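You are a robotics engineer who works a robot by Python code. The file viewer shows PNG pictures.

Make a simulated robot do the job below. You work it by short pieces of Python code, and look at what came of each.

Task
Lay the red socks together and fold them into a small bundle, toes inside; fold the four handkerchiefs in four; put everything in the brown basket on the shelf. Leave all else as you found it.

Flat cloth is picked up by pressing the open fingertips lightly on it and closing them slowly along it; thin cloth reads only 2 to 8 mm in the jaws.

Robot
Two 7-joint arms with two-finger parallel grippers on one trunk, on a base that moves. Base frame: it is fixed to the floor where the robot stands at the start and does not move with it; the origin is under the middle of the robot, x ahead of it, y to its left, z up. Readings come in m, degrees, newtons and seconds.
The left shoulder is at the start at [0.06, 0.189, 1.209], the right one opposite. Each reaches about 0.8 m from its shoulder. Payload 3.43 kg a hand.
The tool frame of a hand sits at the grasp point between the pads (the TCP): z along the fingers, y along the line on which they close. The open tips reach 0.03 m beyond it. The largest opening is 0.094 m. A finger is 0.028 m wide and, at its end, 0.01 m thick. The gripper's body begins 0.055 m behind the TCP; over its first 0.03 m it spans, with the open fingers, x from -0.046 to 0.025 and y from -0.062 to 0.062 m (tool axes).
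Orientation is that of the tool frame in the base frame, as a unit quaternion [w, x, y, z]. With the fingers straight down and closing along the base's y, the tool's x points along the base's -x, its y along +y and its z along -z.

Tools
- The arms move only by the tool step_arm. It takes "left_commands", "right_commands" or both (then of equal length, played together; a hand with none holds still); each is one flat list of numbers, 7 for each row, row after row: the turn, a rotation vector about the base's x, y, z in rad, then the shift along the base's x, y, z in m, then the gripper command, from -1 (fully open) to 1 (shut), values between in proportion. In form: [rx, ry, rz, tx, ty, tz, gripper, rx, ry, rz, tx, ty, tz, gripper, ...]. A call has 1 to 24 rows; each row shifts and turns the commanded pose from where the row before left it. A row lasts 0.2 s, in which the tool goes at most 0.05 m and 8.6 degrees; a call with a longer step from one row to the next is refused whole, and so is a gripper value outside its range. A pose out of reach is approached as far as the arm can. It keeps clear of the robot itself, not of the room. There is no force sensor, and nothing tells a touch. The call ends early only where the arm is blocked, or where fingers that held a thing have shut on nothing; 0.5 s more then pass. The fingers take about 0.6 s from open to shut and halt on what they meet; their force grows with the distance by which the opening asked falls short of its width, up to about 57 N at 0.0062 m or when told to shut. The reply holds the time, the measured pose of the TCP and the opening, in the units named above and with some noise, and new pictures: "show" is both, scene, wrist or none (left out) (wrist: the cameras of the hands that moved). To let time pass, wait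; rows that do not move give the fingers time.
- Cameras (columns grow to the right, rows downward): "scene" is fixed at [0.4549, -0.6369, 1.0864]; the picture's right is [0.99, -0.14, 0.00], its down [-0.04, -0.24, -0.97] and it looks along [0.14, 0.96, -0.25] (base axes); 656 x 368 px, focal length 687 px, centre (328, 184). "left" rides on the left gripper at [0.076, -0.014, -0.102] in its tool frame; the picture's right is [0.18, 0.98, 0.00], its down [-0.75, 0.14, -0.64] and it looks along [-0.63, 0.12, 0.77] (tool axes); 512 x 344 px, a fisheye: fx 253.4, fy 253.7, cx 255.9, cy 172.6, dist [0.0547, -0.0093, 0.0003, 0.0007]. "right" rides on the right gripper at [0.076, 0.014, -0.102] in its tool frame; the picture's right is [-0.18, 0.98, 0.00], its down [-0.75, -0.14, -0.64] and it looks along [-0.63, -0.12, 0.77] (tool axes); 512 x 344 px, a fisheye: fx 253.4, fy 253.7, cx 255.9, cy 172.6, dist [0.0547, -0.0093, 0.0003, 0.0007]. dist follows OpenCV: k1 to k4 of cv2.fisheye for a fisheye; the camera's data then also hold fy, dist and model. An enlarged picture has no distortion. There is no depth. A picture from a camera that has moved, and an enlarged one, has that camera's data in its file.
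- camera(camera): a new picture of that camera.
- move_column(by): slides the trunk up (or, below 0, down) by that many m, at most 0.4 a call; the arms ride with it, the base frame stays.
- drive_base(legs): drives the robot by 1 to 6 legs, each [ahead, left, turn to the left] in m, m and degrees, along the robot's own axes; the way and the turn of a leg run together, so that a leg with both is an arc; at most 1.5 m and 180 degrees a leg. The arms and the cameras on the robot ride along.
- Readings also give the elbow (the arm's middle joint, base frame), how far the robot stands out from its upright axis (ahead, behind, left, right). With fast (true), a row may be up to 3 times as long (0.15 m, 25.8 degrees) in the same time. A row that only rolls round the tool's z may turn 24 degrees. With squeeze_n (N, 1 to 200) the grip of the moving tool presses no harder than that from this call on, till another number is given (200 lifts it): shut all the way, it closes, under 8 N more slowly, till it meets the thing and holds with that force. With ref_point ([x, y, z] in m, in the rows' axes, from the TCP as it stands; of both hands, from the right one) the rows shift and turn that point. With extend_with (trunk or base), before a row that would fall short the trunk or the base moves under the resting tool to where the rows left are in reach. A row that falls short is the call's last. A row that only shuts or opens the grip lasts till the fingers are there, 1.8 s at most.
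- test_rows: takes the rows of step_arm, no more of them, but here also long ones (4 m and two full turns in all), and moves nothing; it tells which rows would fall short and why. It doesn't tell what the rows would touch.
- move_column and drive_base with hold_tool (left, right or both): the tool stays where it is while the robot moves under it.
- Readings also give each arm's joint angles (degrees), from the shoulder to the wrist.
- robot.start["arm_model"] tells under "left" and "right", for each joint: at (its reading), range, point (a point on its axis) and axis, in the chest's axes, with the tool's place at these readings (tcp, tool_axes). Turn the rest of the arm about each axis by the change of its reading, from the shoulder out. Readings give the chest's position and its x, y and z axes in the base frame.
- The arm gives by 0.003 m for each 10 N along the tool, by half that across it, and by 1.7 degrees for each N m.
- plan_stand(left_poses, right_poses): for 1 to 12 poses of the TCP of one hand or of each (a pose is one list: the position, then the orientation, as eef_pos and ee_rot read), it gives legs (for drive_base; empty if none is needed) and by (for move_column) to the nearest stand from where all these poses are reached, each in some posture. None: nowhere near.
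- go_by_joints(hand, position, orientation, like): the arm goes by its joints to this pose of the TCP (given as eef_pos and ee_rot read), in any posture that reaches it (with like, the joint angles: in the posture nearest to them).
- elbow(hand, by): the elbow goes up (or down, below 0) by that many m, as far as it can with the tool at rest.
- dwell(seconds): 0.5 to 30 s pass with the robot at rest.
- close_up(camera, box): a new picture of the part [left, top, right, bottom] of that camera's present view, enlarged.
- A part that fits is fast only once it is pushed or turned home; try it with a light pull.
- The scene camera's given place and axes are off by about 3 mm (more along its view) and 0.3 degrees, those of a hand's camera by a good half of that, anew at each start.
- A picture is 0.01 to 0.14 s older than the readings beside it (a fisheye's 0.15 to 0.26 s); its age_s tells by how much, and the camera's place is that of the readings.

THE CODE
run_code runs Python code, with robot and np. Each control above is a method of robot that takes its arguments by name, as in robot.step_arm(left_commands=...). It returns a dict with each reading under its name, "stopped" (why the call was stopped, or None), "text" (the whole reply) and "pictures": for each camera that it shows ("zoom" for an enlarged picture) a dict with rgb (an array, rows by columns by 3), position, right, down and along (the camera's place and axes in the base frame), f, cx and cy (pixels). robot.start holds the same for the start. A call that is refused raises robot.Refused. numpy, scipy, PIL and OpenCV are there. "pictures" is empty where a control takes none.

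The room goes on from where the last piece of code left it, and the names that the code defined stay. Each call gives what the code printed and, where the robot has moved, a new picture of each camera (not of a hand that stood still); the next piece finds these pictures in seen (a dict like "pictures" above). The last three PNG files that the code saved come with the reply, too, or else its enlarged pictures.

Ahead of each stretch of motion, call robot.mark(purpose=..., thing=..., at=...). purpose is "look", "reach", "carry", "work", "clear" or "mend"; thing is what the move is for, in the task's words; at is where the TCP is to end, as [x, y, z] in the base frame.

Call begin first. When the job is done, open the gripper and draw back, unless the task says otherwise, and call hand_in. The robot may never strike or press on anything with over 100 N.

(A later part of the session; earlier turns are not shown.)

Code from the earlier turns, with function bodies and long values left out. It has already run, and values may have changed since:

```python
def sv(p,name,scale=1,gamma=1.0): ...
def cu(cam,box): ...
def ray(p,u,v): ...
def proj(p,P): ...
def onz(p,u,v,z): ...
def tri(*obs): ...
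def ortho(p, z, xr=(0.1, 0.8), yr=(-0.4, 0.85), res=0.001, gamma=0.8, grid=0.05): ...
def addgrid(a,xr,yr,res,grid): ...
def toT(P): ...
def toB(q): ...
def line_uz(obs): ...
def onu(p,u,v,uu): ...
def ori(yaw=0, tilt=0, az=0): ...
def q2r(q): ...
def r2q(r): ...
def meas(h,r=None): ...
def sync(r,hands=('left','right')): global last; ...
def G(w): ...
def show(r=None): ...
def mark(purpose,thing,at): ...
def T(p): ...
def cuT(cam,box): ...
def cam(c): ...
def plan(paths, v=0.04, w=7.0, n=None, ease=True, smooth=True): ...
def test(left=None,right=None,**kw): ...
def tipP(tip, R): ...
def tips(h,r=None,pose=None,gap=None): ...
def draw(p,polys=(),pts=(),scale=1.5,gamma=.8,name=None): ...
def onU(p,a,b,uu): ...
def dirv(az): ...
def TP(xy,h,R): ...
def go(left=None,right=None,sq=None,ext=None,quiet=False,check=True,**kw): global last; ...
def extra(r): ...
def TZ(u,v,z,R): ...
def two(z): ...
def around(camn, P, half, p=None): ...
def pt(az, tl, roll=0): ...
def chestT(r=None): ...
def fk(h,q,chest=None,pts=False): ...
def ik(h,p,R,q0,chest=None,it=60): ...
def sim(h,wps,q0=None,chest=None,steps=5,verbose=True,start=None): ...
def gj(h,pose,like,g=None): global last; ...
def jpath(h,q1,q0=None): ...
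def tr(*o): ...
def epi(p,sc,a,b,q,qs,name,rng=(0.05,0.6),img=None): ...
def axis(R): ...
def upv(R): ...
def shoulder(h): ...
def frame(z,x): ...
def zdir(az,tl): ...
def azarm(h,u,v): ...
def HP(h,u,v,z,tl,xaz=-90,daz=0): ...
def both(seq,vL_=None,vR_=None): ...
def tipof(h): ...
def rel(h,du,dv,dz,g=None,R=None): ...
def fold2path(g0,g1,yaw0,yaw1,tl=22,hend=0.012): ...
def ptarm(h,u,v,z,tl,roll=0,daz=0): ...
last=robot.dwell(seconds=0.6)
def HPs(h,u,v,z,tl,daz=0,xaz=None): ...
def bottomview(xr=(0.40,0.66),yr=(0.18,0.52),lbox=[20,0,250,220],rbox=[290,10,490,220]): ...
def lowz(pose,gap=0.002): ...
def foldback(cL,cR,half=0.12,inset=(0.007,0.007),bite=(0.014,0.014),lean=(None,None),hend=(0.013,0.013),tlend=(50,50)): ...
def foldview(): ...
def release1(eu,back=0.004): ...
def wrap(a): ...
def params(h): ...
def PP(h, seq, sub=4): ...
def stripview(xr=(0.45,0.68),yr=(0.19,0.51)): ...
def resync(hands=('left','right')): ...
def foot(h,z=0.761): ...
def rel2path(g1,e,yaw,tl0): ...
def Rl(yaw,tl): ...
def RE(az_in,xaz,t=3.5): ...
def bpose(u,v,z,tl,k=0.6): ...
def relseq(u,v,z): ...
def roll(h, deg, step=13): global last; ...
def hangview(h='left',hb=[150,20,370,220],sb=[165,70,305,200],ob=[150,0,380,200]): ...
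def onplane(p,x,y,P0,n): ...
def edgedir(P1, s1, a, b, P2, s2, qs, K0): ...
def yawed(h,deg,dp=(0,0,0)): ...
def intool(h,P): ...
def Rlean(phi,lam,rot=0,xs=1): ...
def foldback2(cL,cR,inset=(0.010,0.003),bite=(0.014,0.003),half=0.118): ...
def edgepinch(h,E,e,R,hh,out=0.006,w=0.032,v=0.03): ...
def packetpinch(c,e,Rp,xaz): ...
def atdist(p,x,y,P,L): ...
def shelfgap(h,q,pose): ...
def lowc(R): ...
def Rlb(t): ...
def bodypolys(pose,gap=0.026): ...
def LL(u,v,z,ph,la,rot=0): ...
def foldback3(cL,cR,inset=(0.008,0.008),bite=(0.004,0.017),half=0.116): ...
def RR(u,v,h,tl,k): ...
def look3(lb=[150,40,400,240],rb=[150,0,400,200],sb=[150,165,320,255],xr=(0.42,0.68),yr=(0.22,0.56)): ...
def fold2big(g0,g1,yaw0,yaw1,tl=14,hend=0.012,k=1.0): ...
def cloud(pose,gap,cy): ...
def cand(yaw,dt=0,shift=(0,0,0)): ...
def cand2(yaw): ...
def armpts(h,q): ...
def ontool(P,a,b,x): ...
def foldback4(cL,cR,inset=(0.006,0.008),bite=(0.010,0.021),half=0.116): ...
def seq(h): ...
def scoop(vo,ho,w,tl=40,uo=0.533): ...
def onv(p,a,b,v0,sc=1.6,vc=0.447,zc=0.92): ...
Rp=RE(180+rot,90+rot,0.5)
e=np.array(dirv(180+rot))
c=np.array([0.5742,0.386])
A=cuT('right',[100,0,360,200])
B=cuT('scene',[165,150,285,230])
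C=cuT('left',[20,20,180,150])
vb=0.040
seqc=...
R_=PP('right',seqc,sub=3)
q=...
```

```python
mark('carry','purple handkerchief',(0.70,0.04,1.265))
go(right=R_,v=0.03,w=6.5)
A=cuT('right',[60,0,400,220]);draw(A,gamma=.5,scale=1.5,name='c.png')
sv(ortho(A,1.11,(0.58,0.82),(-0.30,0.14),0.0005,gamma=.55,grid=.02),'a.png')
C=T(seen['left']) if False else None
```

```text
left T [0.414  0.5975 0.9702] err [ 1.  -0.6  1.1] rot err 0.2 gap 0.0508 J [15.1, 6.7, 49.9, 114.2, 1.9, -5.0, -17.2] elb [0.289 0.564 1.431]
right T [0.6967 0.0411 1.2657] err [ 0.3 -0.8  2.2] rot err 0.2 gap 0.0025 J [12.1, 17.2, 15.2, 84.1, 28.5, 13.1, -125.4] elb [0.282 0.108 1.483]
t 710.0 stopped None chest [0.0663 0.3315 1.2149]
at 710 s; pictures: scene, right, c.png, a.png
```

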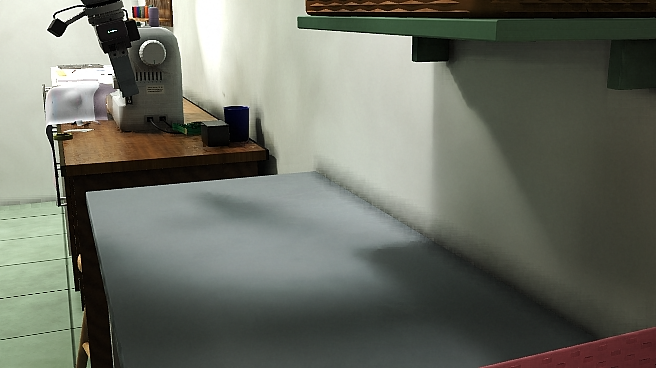

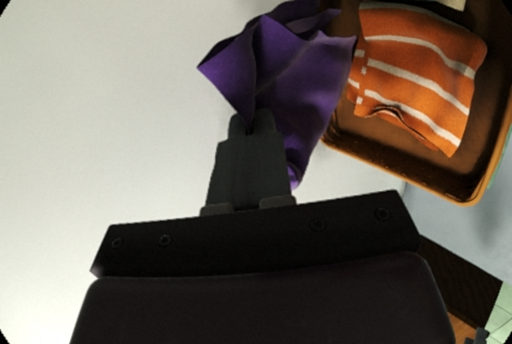

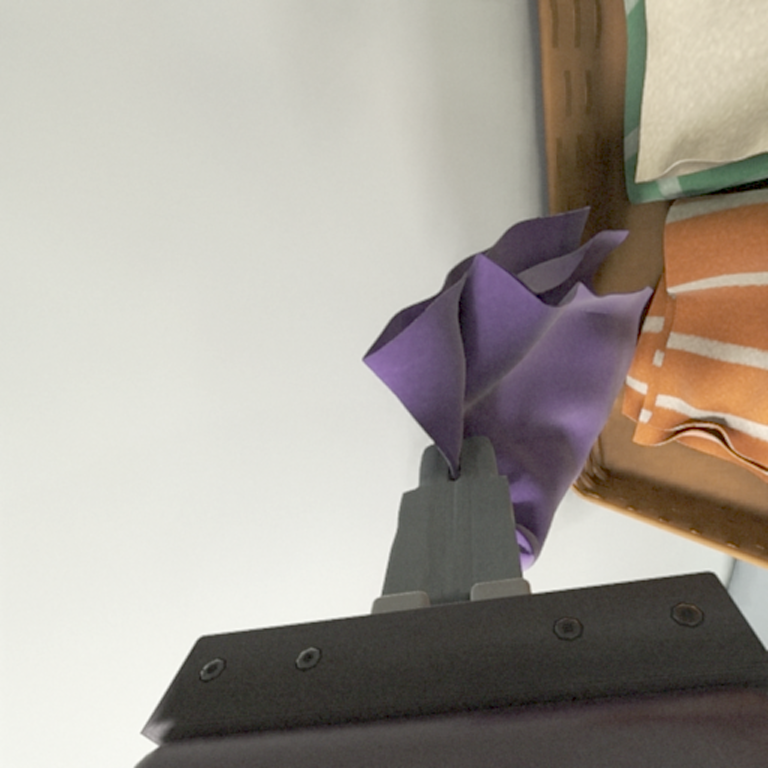

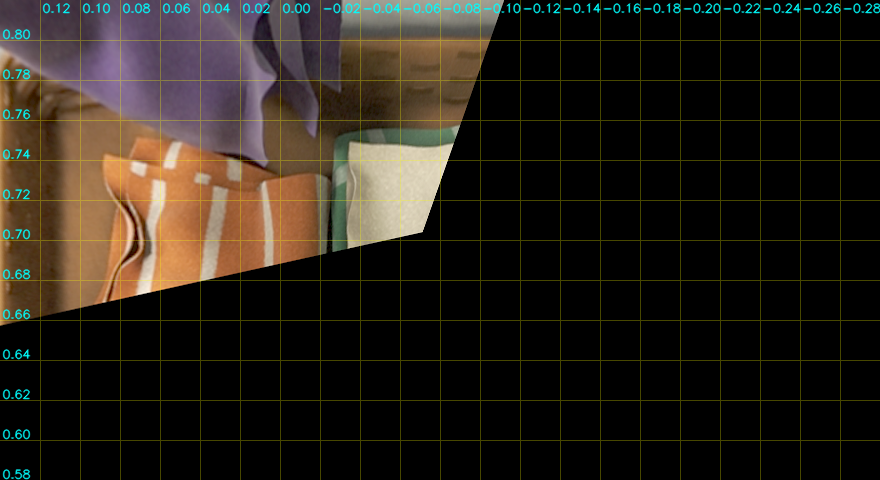

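```python
tp=tipof('right');print(tp)
for nm,a,b in[('lowest',650,290),('2nd',628,232),('3rd',588,208),('spine',528,568)]:
    o,d=ray(A,a/1.5,b/1.5);d=d/np.linalg.norm(d)
    for r in (0.10,0.115):
        bq=np.dot(d,o-tp);cq=np.dot(o-tp,o-tp)-r*r;t=-bq+np.sqrt(max(bq*bq-cq,0));print(nm,r,(o+t*d).round(3))
A2=cuT('right',[180,0,400,210]);draw(A2,gamma=.42,scale=1.6,name='c.png')
```

```text
[0.72  0.04  1.245]
lowest 0.1 [0.71  0.    1.154]
lowest 0.115 [0.721 0.003 1.136]
2nd 0.1 [ 0.713 -0.02   1.165]
2nd 0.115 [ 0.726 -0.019  1.146]
3rd 0.1 [ 0.724 -0.029  1.173]
3rd 0.115 [ 0.738 -0.029  1.155]
spine 0.1 [0.743 0.128 1.204]
spine 0.115 [0.752 0.139 1.196]
at 710 s; pictures: c.png
```

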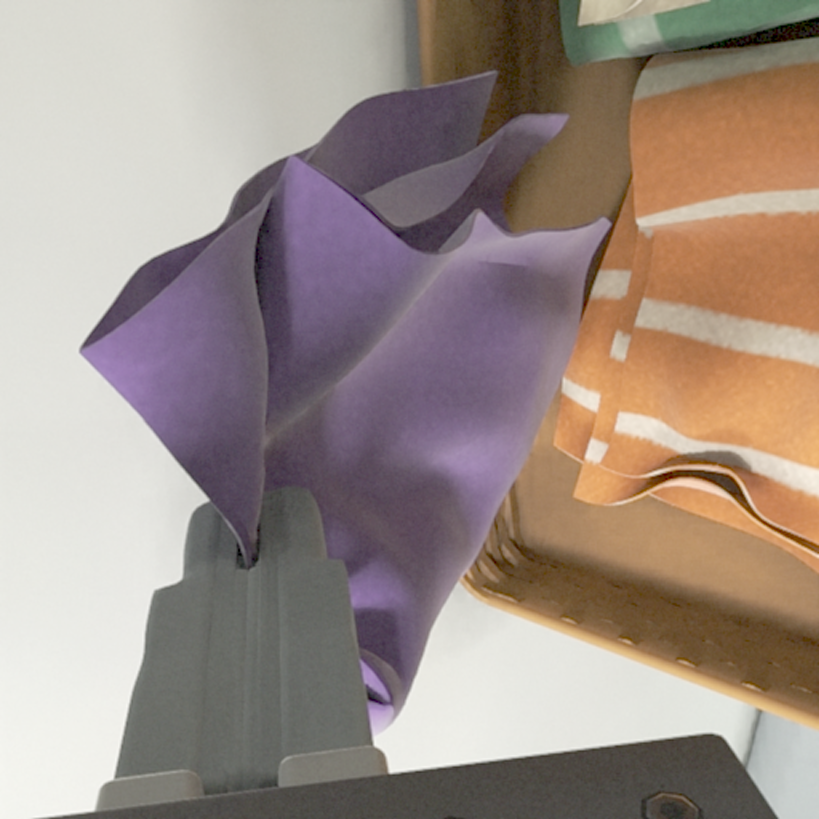

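```python
vb=0.040
R_=PP('right',[bpose(0.750,vb+0.002,1.232,56,.5),bpose(0.747,vb+0.002,1.208,56,.5),bpose(0.715,vb,1.191,55,.5)],sub=2)
q=np.array(last['right_joint angles'])
for w_ in R_:
    ok,q=sim('right',[w_],q0=q,verbose=False);print(ok,(w_[0]+0.03*axis(w_[1])).round(3),q.round(0),shelfgap('right',q,w_))
mark('carry','purple handkerchief',(0.63,0.04,1.14))
go(right=R_,v=0.016)
A=cuT('right',[180,0,480,240]);draw(A,gamma=.45,scale=1.6,name='c.png')
sv(ortho(A,1.10,(0.58,0.82),(-0.10,0.16),0.0004,gamma=.5,grid=.02),'a.png')
```

```text
True [0.741 0.041 1.24 ] [  11.   20.   18.   80.   35.   10. -131.] 0.179
True [0.75  0.042 1.232] [  11.   19.   23.   76.   41.    8. -136.] 0.17
True [0.749 0.042 1.22 ] [  11.   17.   29.   73.   45.    8. -141.] 0.158
True [0.747 0.042 1.208] [  11.   15.   36.   69.   50.    7. -146.] 0.146
True [0.736 0.041 1.199] [  11.   10.   44.   67.   53.    7. -149.] 0.137
True [0.715 0.04  1.191] [  12.    3.   52.   66.   56.    7. -152.] 0.13
left T [0.4141 0.5976 0.9702] err [ 1.1 -0.5  1.1] rot err 0.2 gap 0.0508 J [15.1, 6.8, 49.9, 114.1, 2.0, -4.9, -17.3] elb [0.289 0.564 1.431]
right T [0.6911 0.0413 1.2108] err [ 0.5 -0.8  2.6] rot err 0.3 gap 0.0025 J [12.0, 3.5, 50.3, 67.3, 54.3, 7.1, -150.9] elb [0.279 0.109 1.44 ]
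t 711.9 stopped None chest [0.0661 0.3316 1.2149]
at 712 s; pictures: scene, right, c.png, a.png
```

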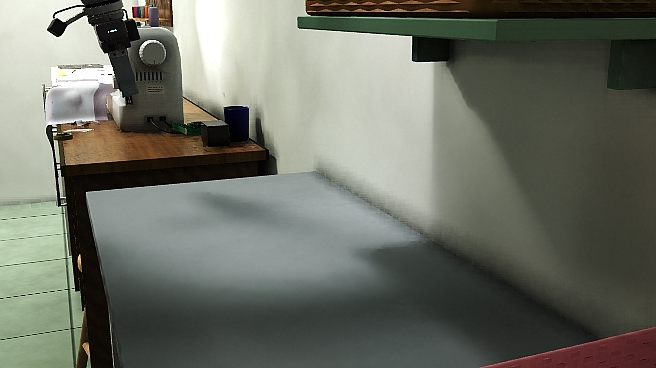

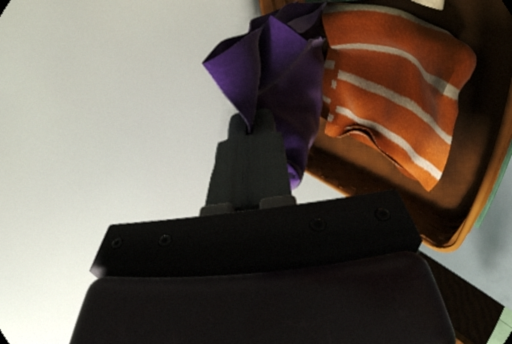

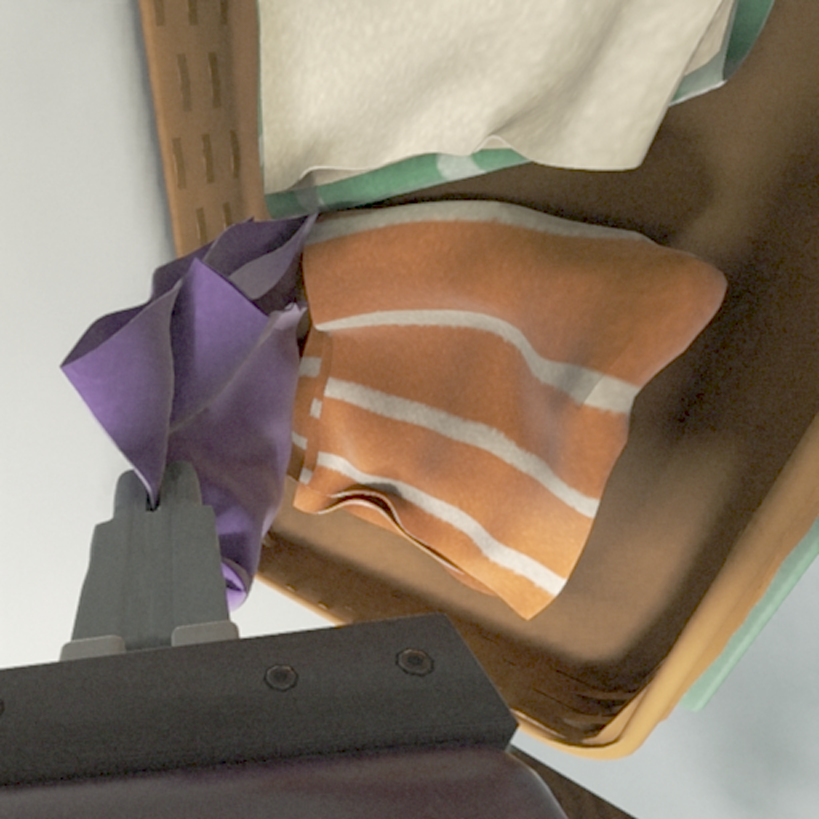

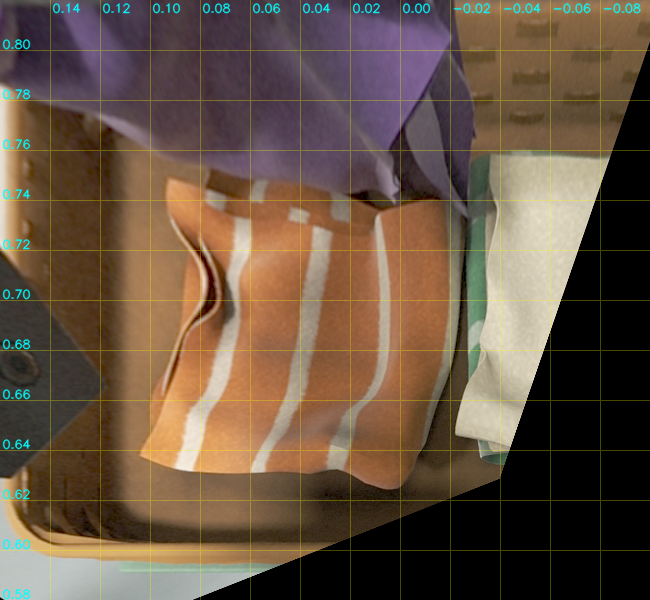

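```python
vb=0.044
R_=PP('right',[bpose(0.686,vb,1.170,47,.52),bpose(0.663,vb,1.141,42,.55),bpose(0.647,vb,1.117,40,.58)],sub=2)
q=np.array(last['right_joint angles'])
for w_ in R_:
    ok,q=sim('right',[w_],q0=q,verbose=False);print(ok,(w_[0]+0.03*axis(w_[1])).round(3),q.round(0),shelfgap('right',q,w_))
t=test(None,R_,v=0.016)
# gripper-body corners against the basket rim (front wall u~0.595, left wall v~0.14, rim z 1.122)
p_,R__=R_[-1][:2]
print(np.array([p_+R__.apply([x,y,z]) for x in(-.046,.025) for y in(-.062,.062) for z in(-.055,-.085)]).round(3))
```

```text
True [0.7   0.043 1.181] [  12.    8.   39.   78.   48.    8. -145.] 0.128
True [0.686 0.044 1.17 ] [  12.   11.   31.   85.   41.    8. -139.] 0.121
True [0.674 0.044 1.156] [  12.   13.   28.   89.   37.    9. -136.] 0.111
True [0.663 0.044 1.141] [  12.   13.   28.   90.   37.    9. -136.] 0.099
True [0.654 0.044 1.128] [  13.   12.   30.   90.   38.    9. -138.] 0.089
True [0.647 0.044 1.117] [  13.   10.   35.   89.   41.    8. -141.] 0.08
N 7 every row is in reach
[[0.642 0.094 1.22 ]
 [0.622 0.096 1.243]
 [0.546 0.094 1.141]
 [0.527 0.096 1.164]
 [0.639 0.023 1.223]
 [0.62  0.025 1.246]
 [0.544 0.023 1.143]
 [0.525 0.025 1.166]]
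at 712 s; pictures: scene
```

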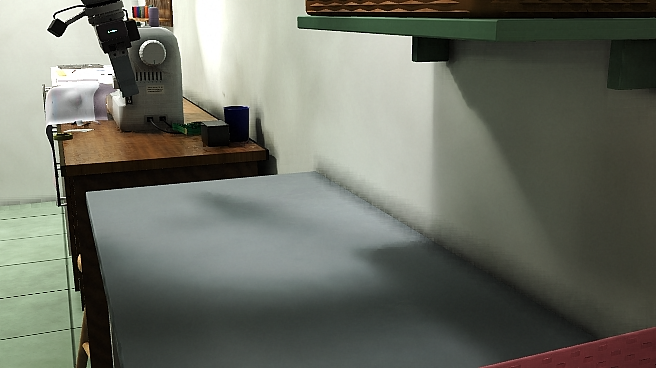

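```python
go(right=R_,v=0.016)
A=cuT('right',[100,0,420,240]);draw(A,gamma=.45,scale=1.6,name='c.png')
sv(ortho(A,1.108,(0.58,0.82),(-0.10,0.16),0.0004,gamma=.5,grid=.02),'a.png')
```

```text
left T [0.4139 0.5975 0.9702] err [ 0.9 -0.6  1.1] rot err 0.2 gap 0.0508 J [15.1, 6.7, 49.9, 114.1, 1.9, -4.9, -17.2] elb [0.289 0.564 1.431]
right T [0.6282 0.0451 1.1427] err [ 0.4 -0.4  2.7] rot err 0.6 gap 0.0025 J [13.0, 8.2, 36.8, 88.3, 40.0, 8.4, -139.4] elb [0.28  0.107 1.46 ]
t 714.0 stopped None chest [0.066  0.3316 1.2149]
at 714 s; pictures: scene, right, c.png, a.png
```

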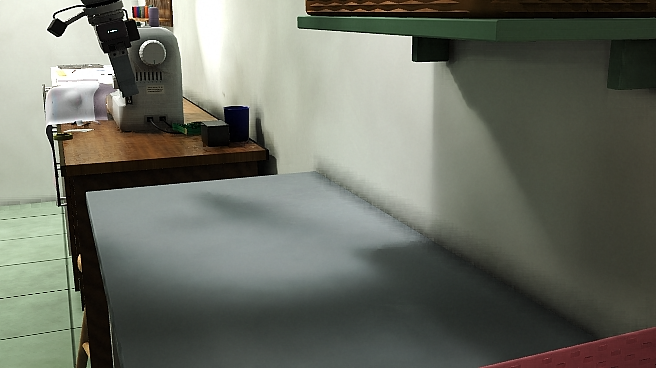

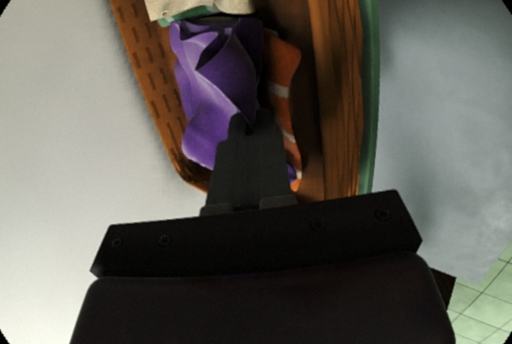

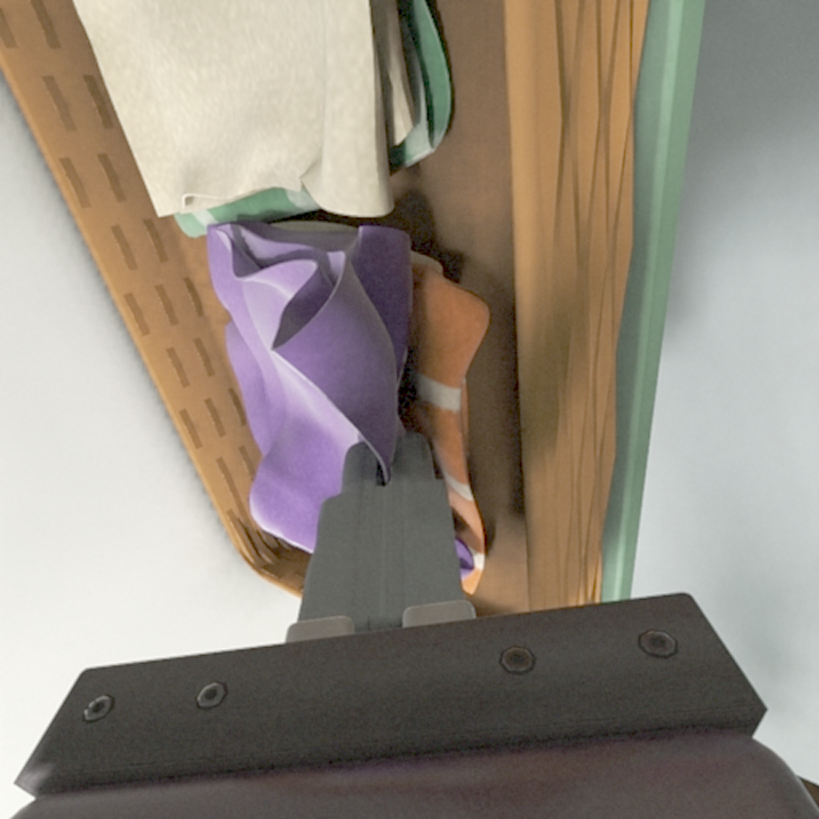

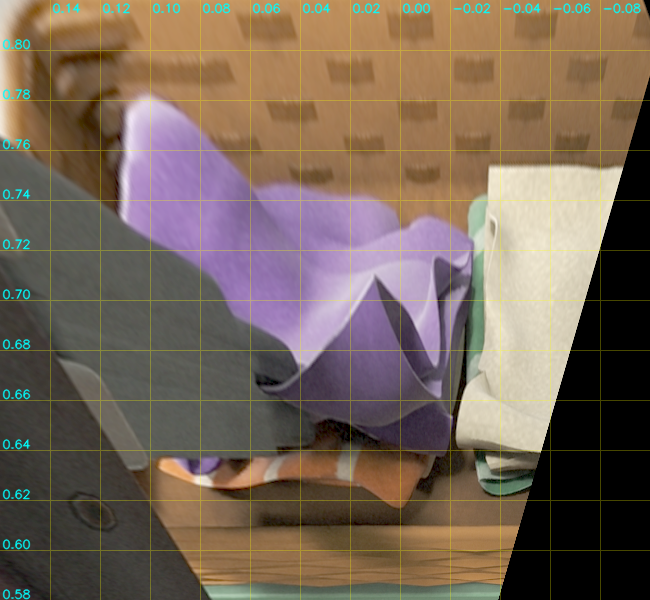

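```python
R_=PP('right',[bpose(0.646,vb,1.117,38,.58)+(G(.008),),bpose(0.642,vb,1.120,34,.58)+(G(.016),),bpose(0.630,vb,1.135,32,.55)+(G(.018),),bpose(0.616,vb,1.170,33,.4)+(G(.018),),(0.60,vb,1.205,36,-90,0,G(.018))],sub=1)
mark('clear','purple handkerchief',(0.585,0.044,1.23))
go(right=R_,n=[2,2.5,2.5,2.5,2.5])
A=cuT('right',[130,0,400,220]);draw(A,gamma=.45,scale=1.6,name='c.png')
sv(ortho(A,1.11,(0.58,0.82),(-0.20,0.16),0.0004,gamma=.5,grid=.02),'a.png')
```

```text
left T [0.4139 0.5978 0.9702] err [ 0.9 -0.4  1.1] rot err 0.2 gap 0.0508 J [15.1, 6.8, 49.9, 114.1, 2.0, -4.9, -17.3] elb [0.289 0.564 1.431]
right T [0.5829 0.0472 1.2321] err [ 0.1 -0.3  2.8] rot err 0.2 gap 0.0175 J [11.7, 4.1, 16.1, 101.4, 0.5, 22.4, -99.9] elb [0.22  0.122 1.511]
t 716.6 stopped None chest [0.0656 0.3318 1.215 ]
at 717 s; pictures: scene, right, c.png, a.png
```

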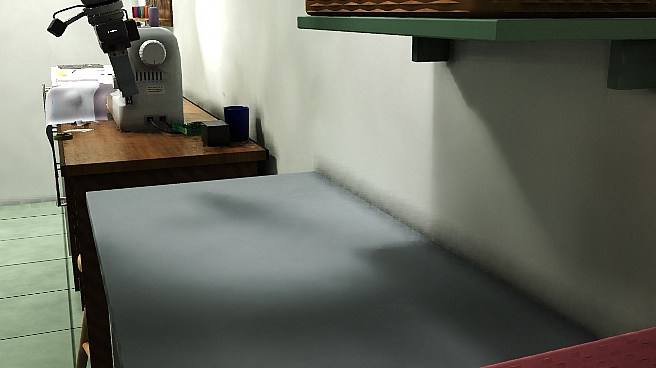

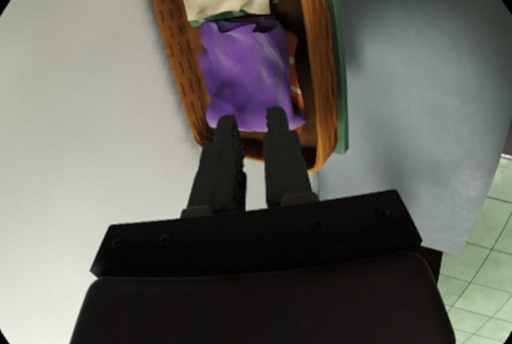

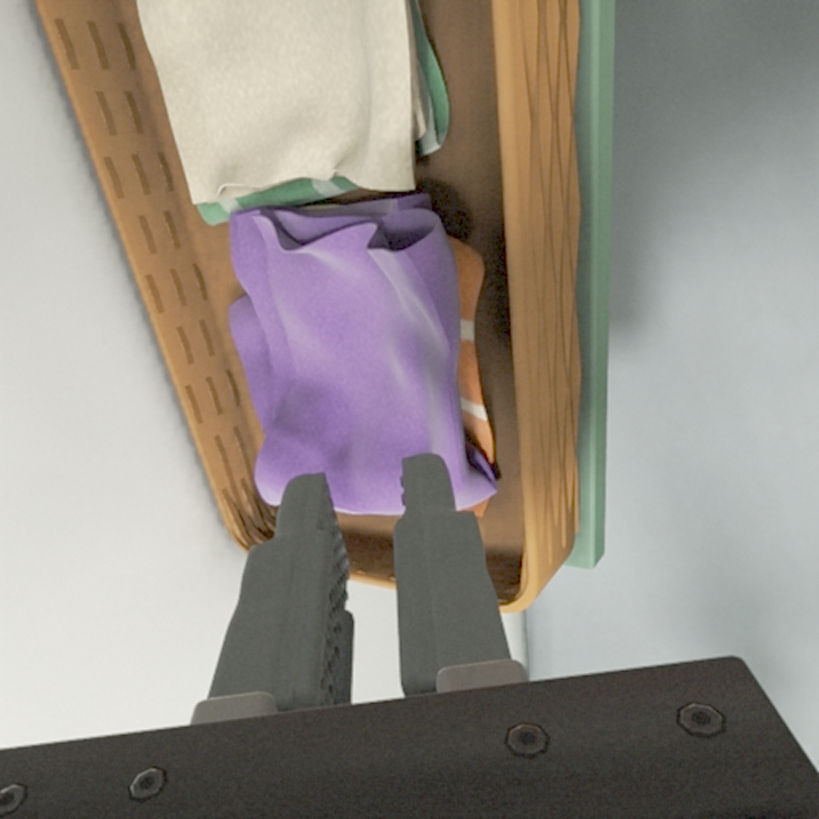

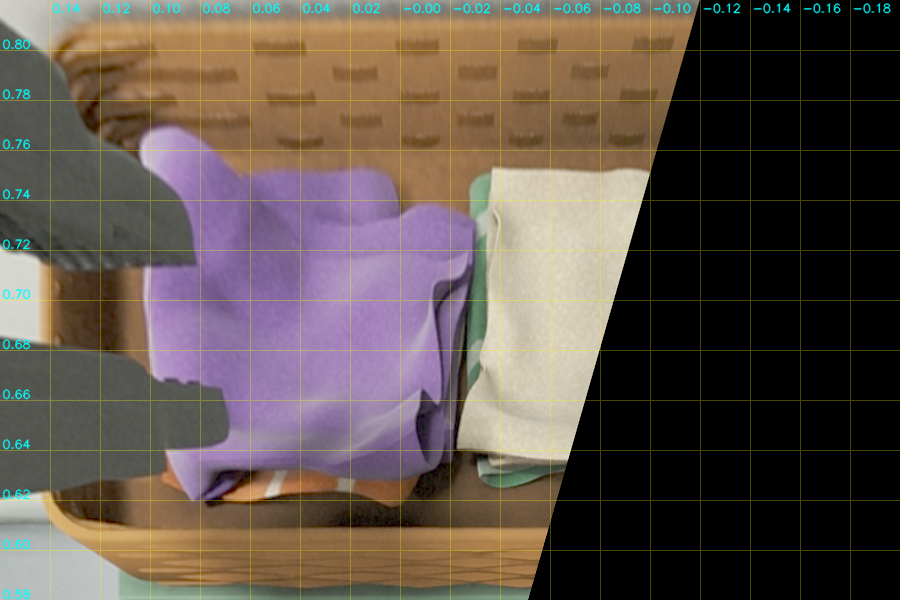

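```python
A=cuT('right',[190,5,310,125]);draw(A,gamma=.5,scale=1.8,name='c.png')
A1=cuT('right',[195,10,255,70]);draw(A1,gamma=.5,scale=1.6,name='b.png')
```

```text
at 717 s; pictures: c.png, b.png
```

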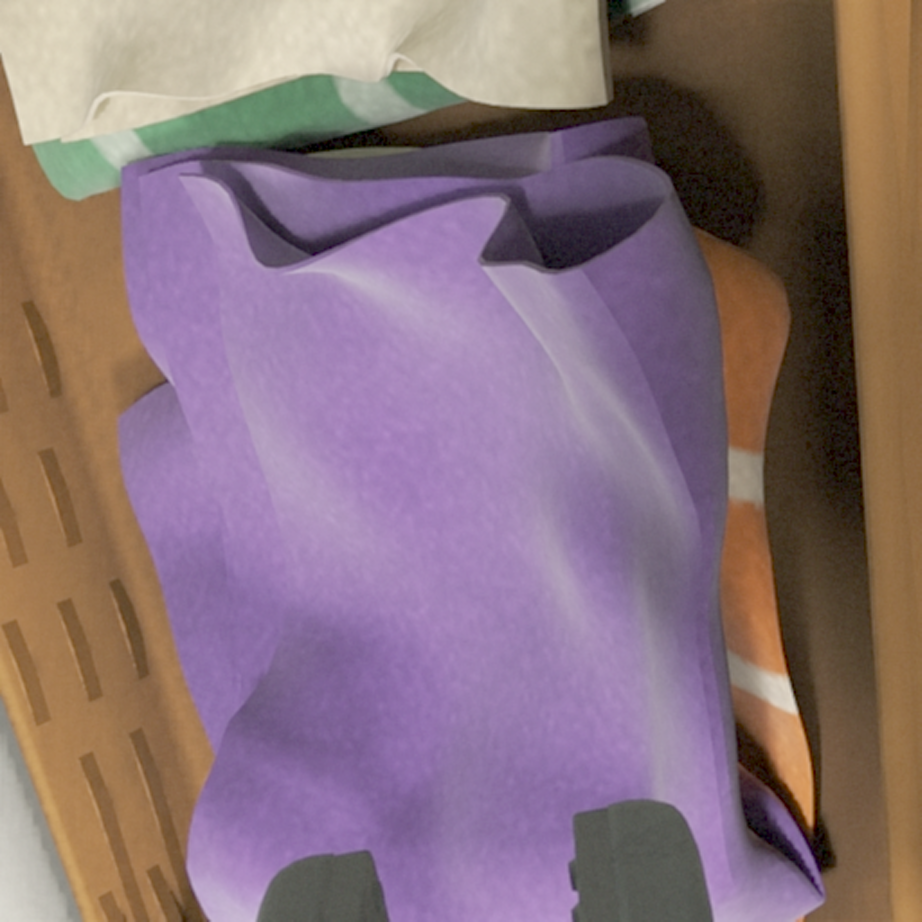

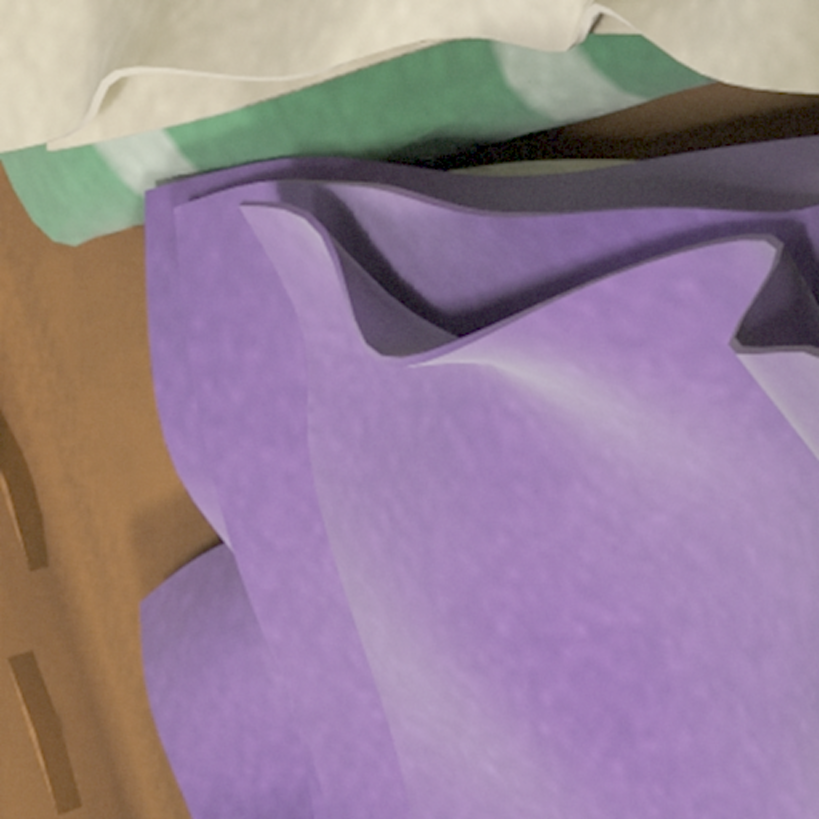

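```python
Aa=A;Ab=A1
mark('look','brown basket',(0.60,-0.04,1.245))
go(right=PP('right',[(0.615,-0.04,1.215,32,-90,0,G(.018))],sub=2),v=0.025)
A=cuT('right',[180,40,320,180]);draw(A,gamma=.5,scale=1.8,name='c.png')
Aw=cuT('right',[100,0,400,200])
sv(ortho(Aw,1.105,(0.58,0.82),(-0.22,0.16),0.0004,gamma=.5,grid=.02),'a.png')
```

```text
left T [0.4138 0.5975 0.9703] err [ 0.8 -0.7  1.2] rot err 0.2 gap 0.0508 J [15.1, 6.7, 49.9, 114.2, 1.9, -5.0, -17.2] elb [0.289 0.564 1.431]
right T [ 0.5996 -0.0349  1.2432] err [-0.5 -0.4  2.8] rot err 0.4 gap 0.0175 J [20.6, 13.5, 11.9, 89.1, 0.9, 33.2, -108.4] elb [0.252 0.094 1.498]
t 718.2 stopped None chest [0.066  0.3316 1.215 ]
at 718 s; pictures: scene, right, c.png, a.png
```

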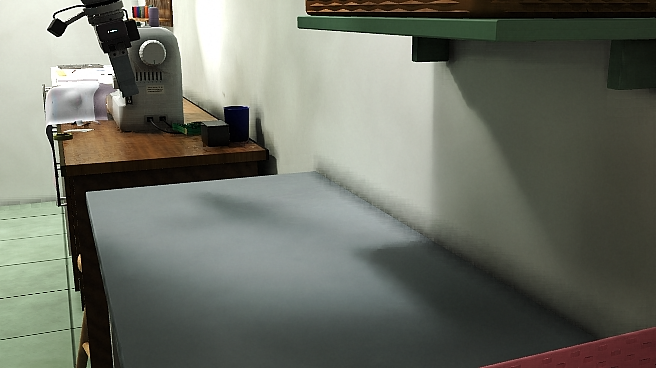

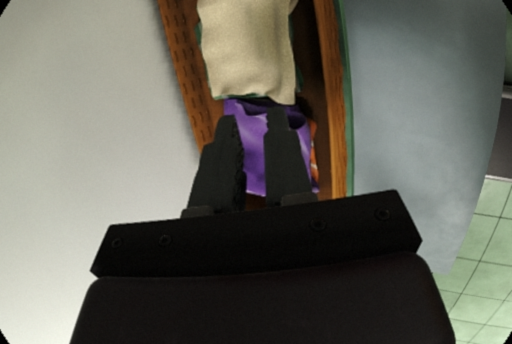

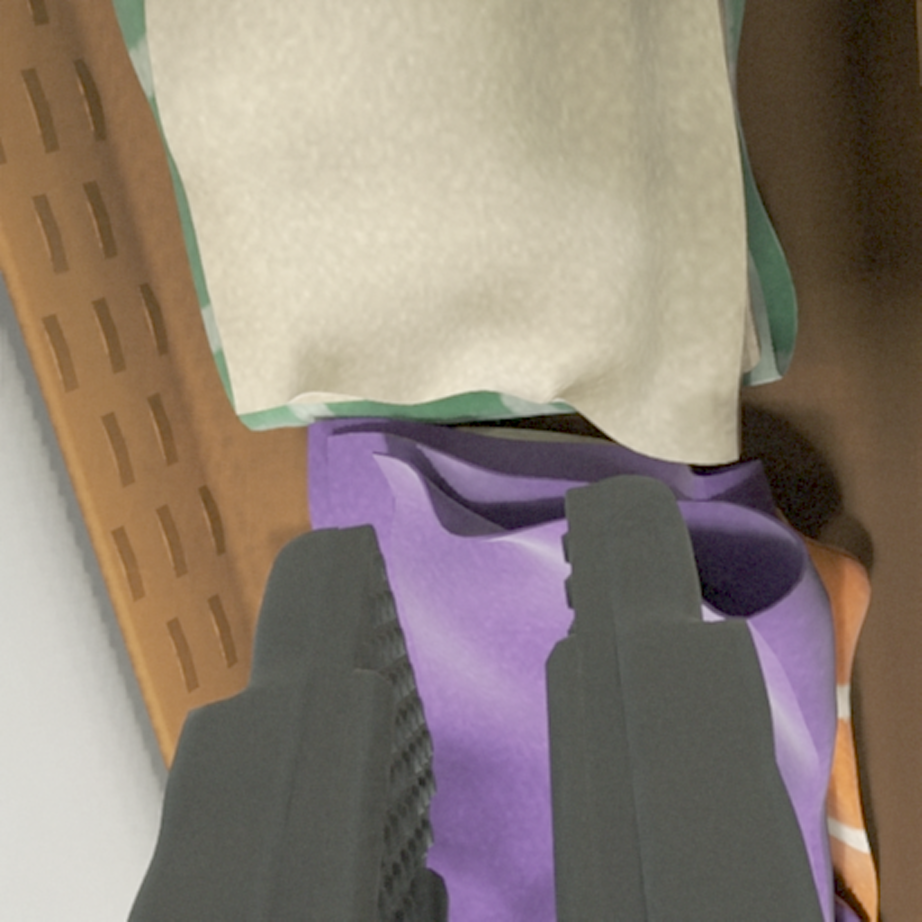

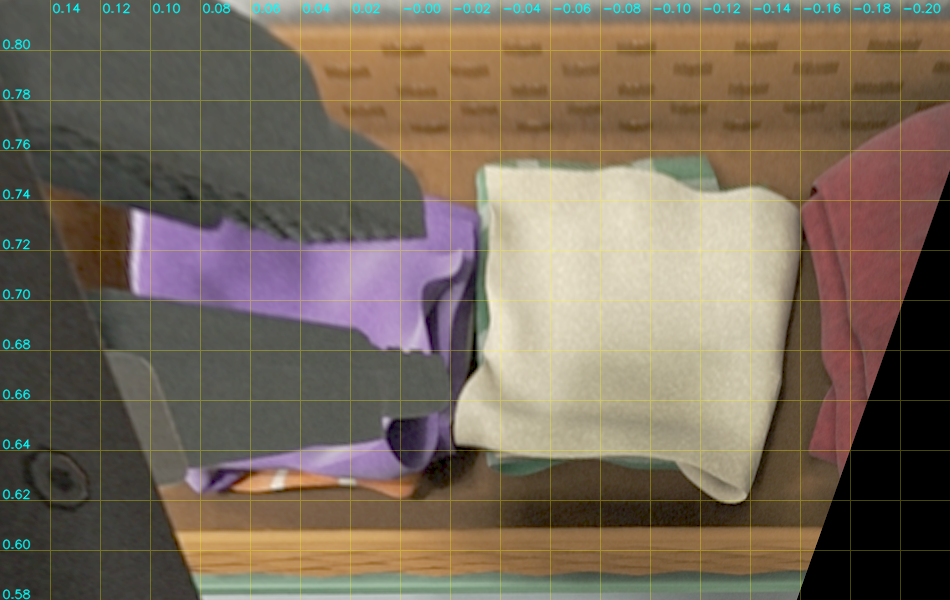

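```python
mark('clear','purple handkerchief',(0.60,-0.035,1.245))
go(right=[(None,None,-1)],n=[3],ease=False)
A=cuT('right',[195,75,335,215]);draw(A,gamma=.5,scale=1.8,name='c.png')
Aw=cuT('right',[100,0,400,220])
sv(ortho(Aw,1.105,(0.58,0.82),(-0.22,0.16),0.0004,gamma=.5,grid=.02),'a.png')
```

```text
left T [0.4139 0.5974 0.9703] err [ 0.9 -0.7  1.2] rot err 0.2 gap 0.0508 J [15.1, 6.8, 49.9, 114.1, 1.9, -4.9, -17.2] elb [0.289 0.564 1.431]
right T [ 0.5995 -0.0347  1.2432] err [-0.6 -0.2  2.8] rot err 0.3 gap 0.094 J [20.5, 13.6, 11.9, 89.0, 0.8, 33.4, -108.3] elb [0.252 0.094 1.498]
t 719.5 stopped None chest [0.066  0.3315 1.215 ]
at 720 s; pictures: scene, right, c.png, a.png
```

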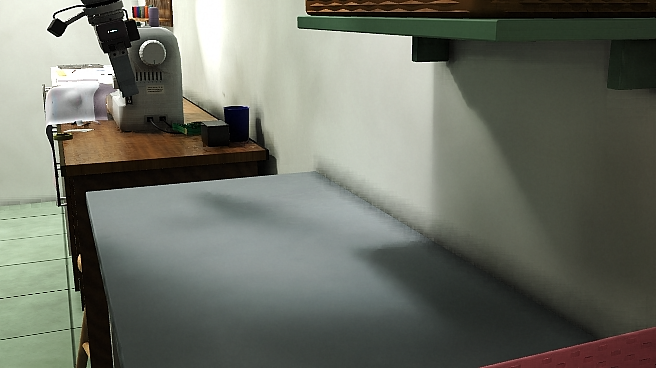

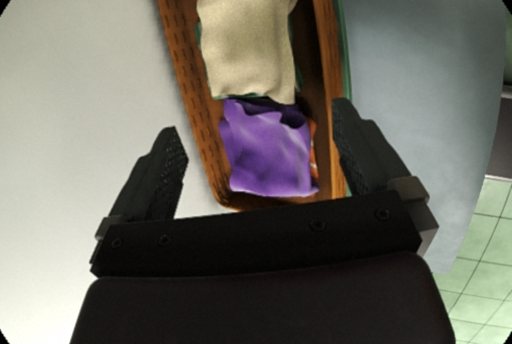

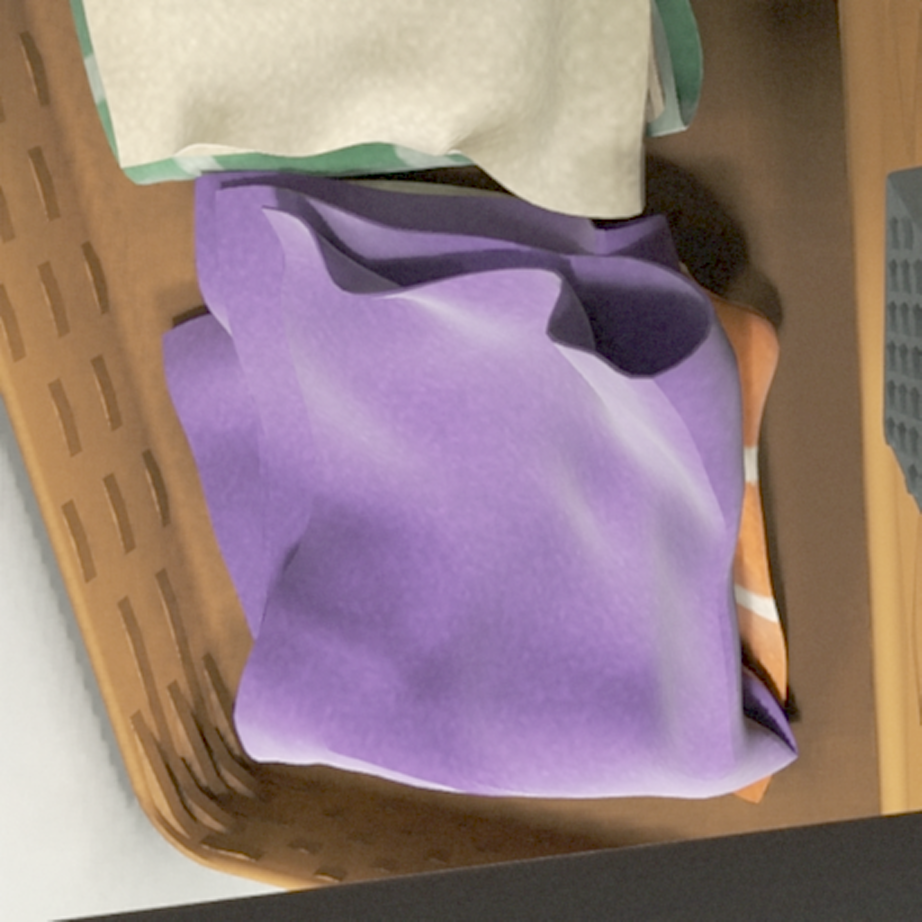

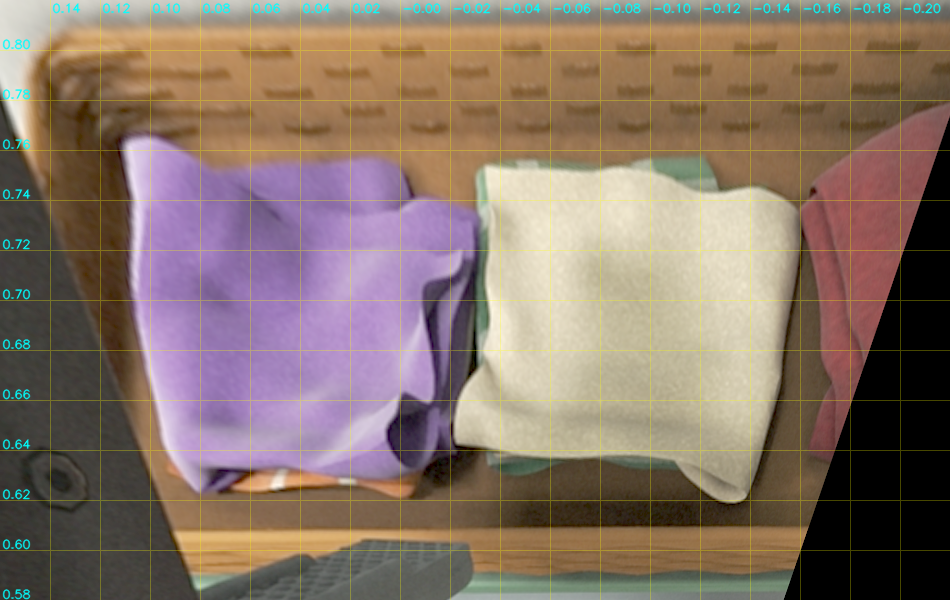

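```python
for nm,a,b in[('L1',(143,603),(164,333)),('L2',(146,191),(196,178)),('L3',(176,208),(215,190)),('L4',(241,204),(261,206))]:
    print(nm,tr((Ab,1.6,*a),(A,1.8,*b)))
for nm,a,b in[('near low',(642,117),(663,215)),('tube top',(484,264),(548,336)),('spine near',(822,900),(796,750)),('wave',(275,268),(352,293))]:
    print(nm,tr((Aa,1.8,*a),(A,1.8,*b)))
print(Aa['position'],A['position'])
```

```text
L1 (array([0.7649, 0.0054, 1.095 ]), [0.0011, 0.0011])
L2 (array([ 0.7349, -0.0307,  1.1058]), [0.0007, 0.0007])
L3 (array([ 0.7297, -0.0287,  1.1073]), [0.0008, 0.0008])
L4 (array([ 0.7141, -0.0272,  1.1137]), [0.0008, 0.0008])
near low (array([ 0.6407, -0.0206,  1.1017]), [0.0002, 0.0002])
tube top (array([ 0.6512, -0.0089,  1.1261]), [0.0004, 0.0004])
spine near (array([0.6313, 0.0933, 1.0874]), [0.0011, 0.0011])
wave (array([ 0.6931, -0.0133,  1.1199]), [0.0008, 0.0008])
[ 0.5069 -0.0163  1.3135] [ 0.5292 -0.0913  1.3341]
at 720 s; pictures: none, as the robot has not moved
```

```python
def bp(u,v,z,tl,g,k=0.6): return bpose(u,v,z,tl,k)+(g,)
S_=PP('right',[bp(0.675,-0.018,1.165,30,G(.03),.4),bp(0.699,-0.011,1.128,29,1),bp(0.704,-0.009,1.106,29,1),bp(0.729,0.006,1.104,29,1),bp(0.727,0.008,1.135,30,1),bp(0.65,0.03,1.20,34,G(.02),.2)],sub=1)
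q=np.array(last['right_joint angles'])
for w_ in S_:
    ok,q=sim('right',[w_],q0=q,verbose=False);p_,R__=w_[:2]
    bd=np.array([p_+R__.apply([x,y,z]) for x in(-.046,.025) for y in(-.062,.062) for z in(-.055,-.085)])
    print(ok,(w_[0]+0.03*axis(w_[1])).round(3),q.round(0),shelfgap('right',q,w_),'body umax %.3f zmin %.3f'%(bd[:,0].max(),bd[:,2].min()))
t=test(None,S_,n=[4,3,3,4,2,4])
```

```text
True [ 0.675 -0.018  1.165] [  18.   28.   11.   78.    7.   34. -112.] 0.137 body umax 0.689 zmin 1.205
True [ 0.699 -0.011  1.128] [  17.   35.   11.   72.   10.   33. -113.] 0.101 body umax 0.713 zmin 1.170
True [ 0.704 -0.009  1.106] [  16.   37.   12.   72.   10.   31. -113.] 0.079 body umax 0.718 zmin 1.148
True [0.729 0.006 1.104] [  14.   42.   10.   66.    8.   34. -109.] 0.077 body umax 0.743 zmin 1.147
True [0.727 0.008 1.135] [  14.   39.    9.   67.    8.   36. -109.] 0.107 body umax 0.739 zmin 1.176
True [0.65 0.03 1.2 ] [  13.   16.   13.   88.    4.   28. -104.] 0.168 body umax 0.657 zmin 1.233
N 20 every row is in reach
at 720 s; pictures: scene
```

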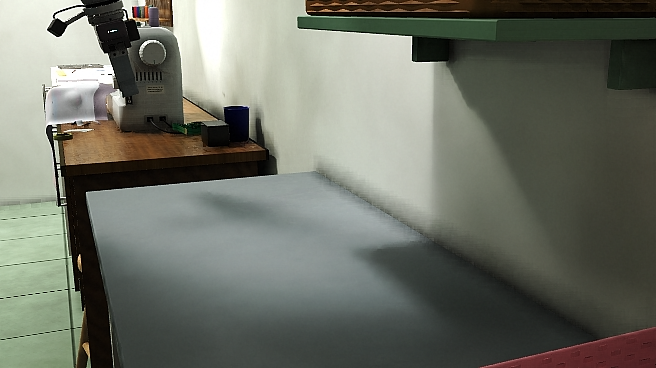

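```python
mark('mend','purple handkerchief',(0.715,0.006,1.13))
go(right=S_[:4],n=[4,3,3,4.5])
A=cuT('right',[170,20,350,170]);draw(A,gamma=.5,scale=1.7,name='c.png')
sv(ortho(A,1.103,(0.62,0.80),(-0.07,0.09),0.00025,gamma=.5,grid=.02),'a.png')
```

```text
left T [0.414  0.5974 0.9702] err [ 1.  -0.7  1.1] rot err 0.2 gap 0.0508 J [15.1, 6.6, 50.0, 114.3, 1.8, -5.0, -17.1] elb [0.29  0.564 1.432]
right T [0.7148 0.007  1.1327] err [ 0.3 -0.3  2.5] rot err 0.3 gap 0.0 J [14.2, 41.0, 10.3, 66.2, 7.7, 34.0, -108.7] elb [0.366 0.08  1.408]
t 722.9 stopped None chest [0.0668 0.3313 1.2151]
at 723 s; pictures: scene, right, c.png, a.png
```

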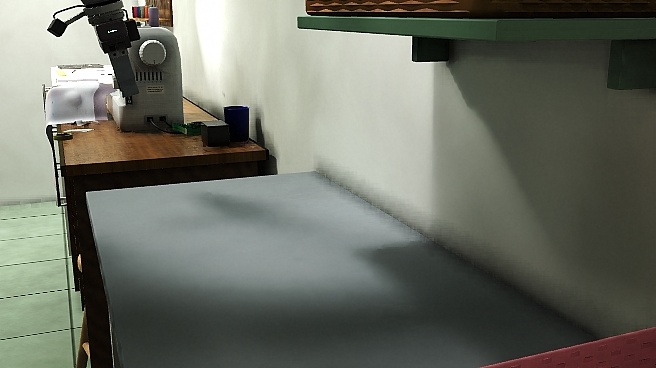

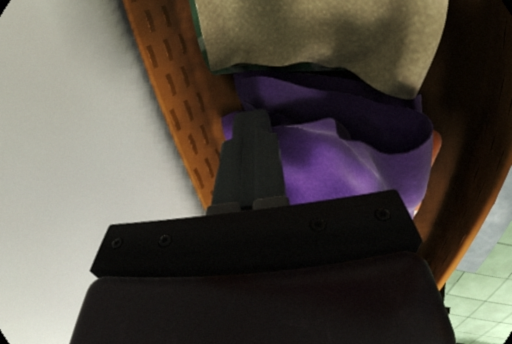

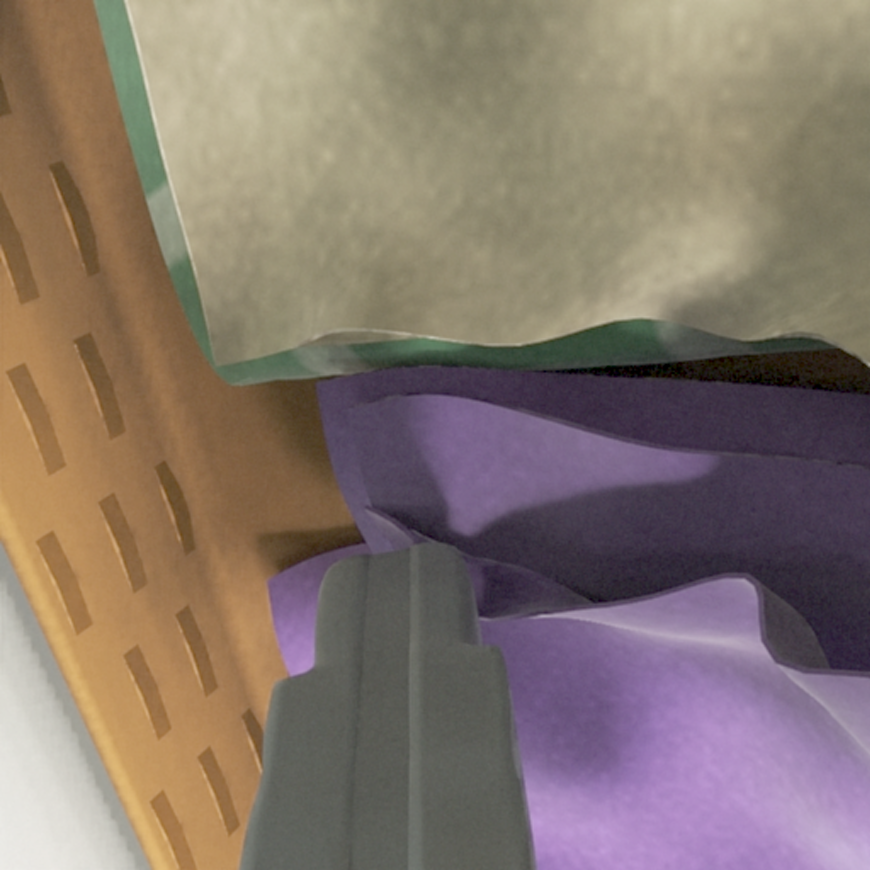

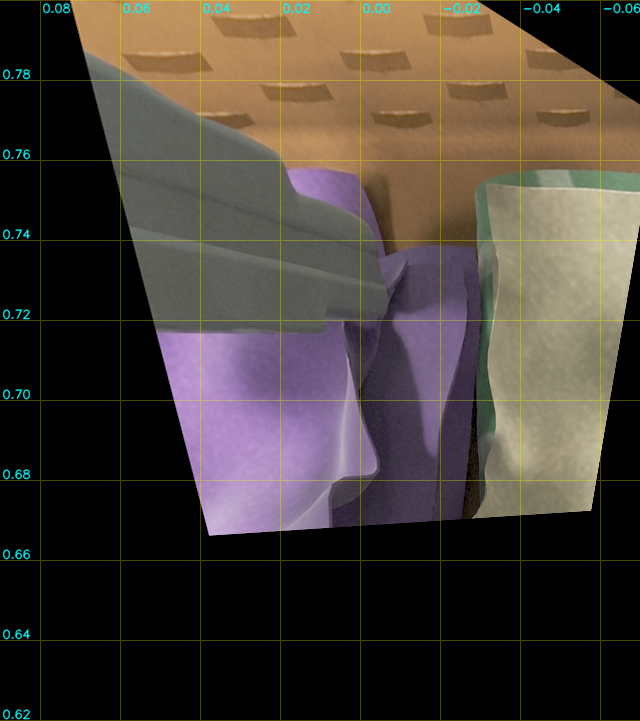

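```python
go(right=PP('right',[bp(0.727,0.007,1.12,29,1),bp(0.715,0.008,1.142,30,1)],sub=1),n=[2,2])
A3=cuT('right',[180,20,360,200]);draw(A3,gamma=.5,scale=1.7,name='c.png')
sv(ortho(A3,1.105,(0.62,0.80),(-0.07,0.12),0.00025,gamma=.5,grid=.02),'a.png')
```

```text
left T [0.4138 0.5975 0.9703] err [ 0.8 -0.7  1.2] rot err 0.2 gap 0.0508 J [15.1, 6.7, 49.9, 114.2, 1.9, -5.0, -17.2] elb [0.289 0.564 1.431]
right T [0.7005 0.0086 1.1713] err [ 0.4 -0.8  3.3] rot err 0.3 gap 0.0 J [14.6, 35.1, 10.1, 69.8, 8.3, 35.5, -109.2] elb [0.345 0.084 1.433]
t 724.0 stopped None chest [0.0663 0.3314 1.2151]
at 724 s; pictures: scene, right, c.png, a.png
```

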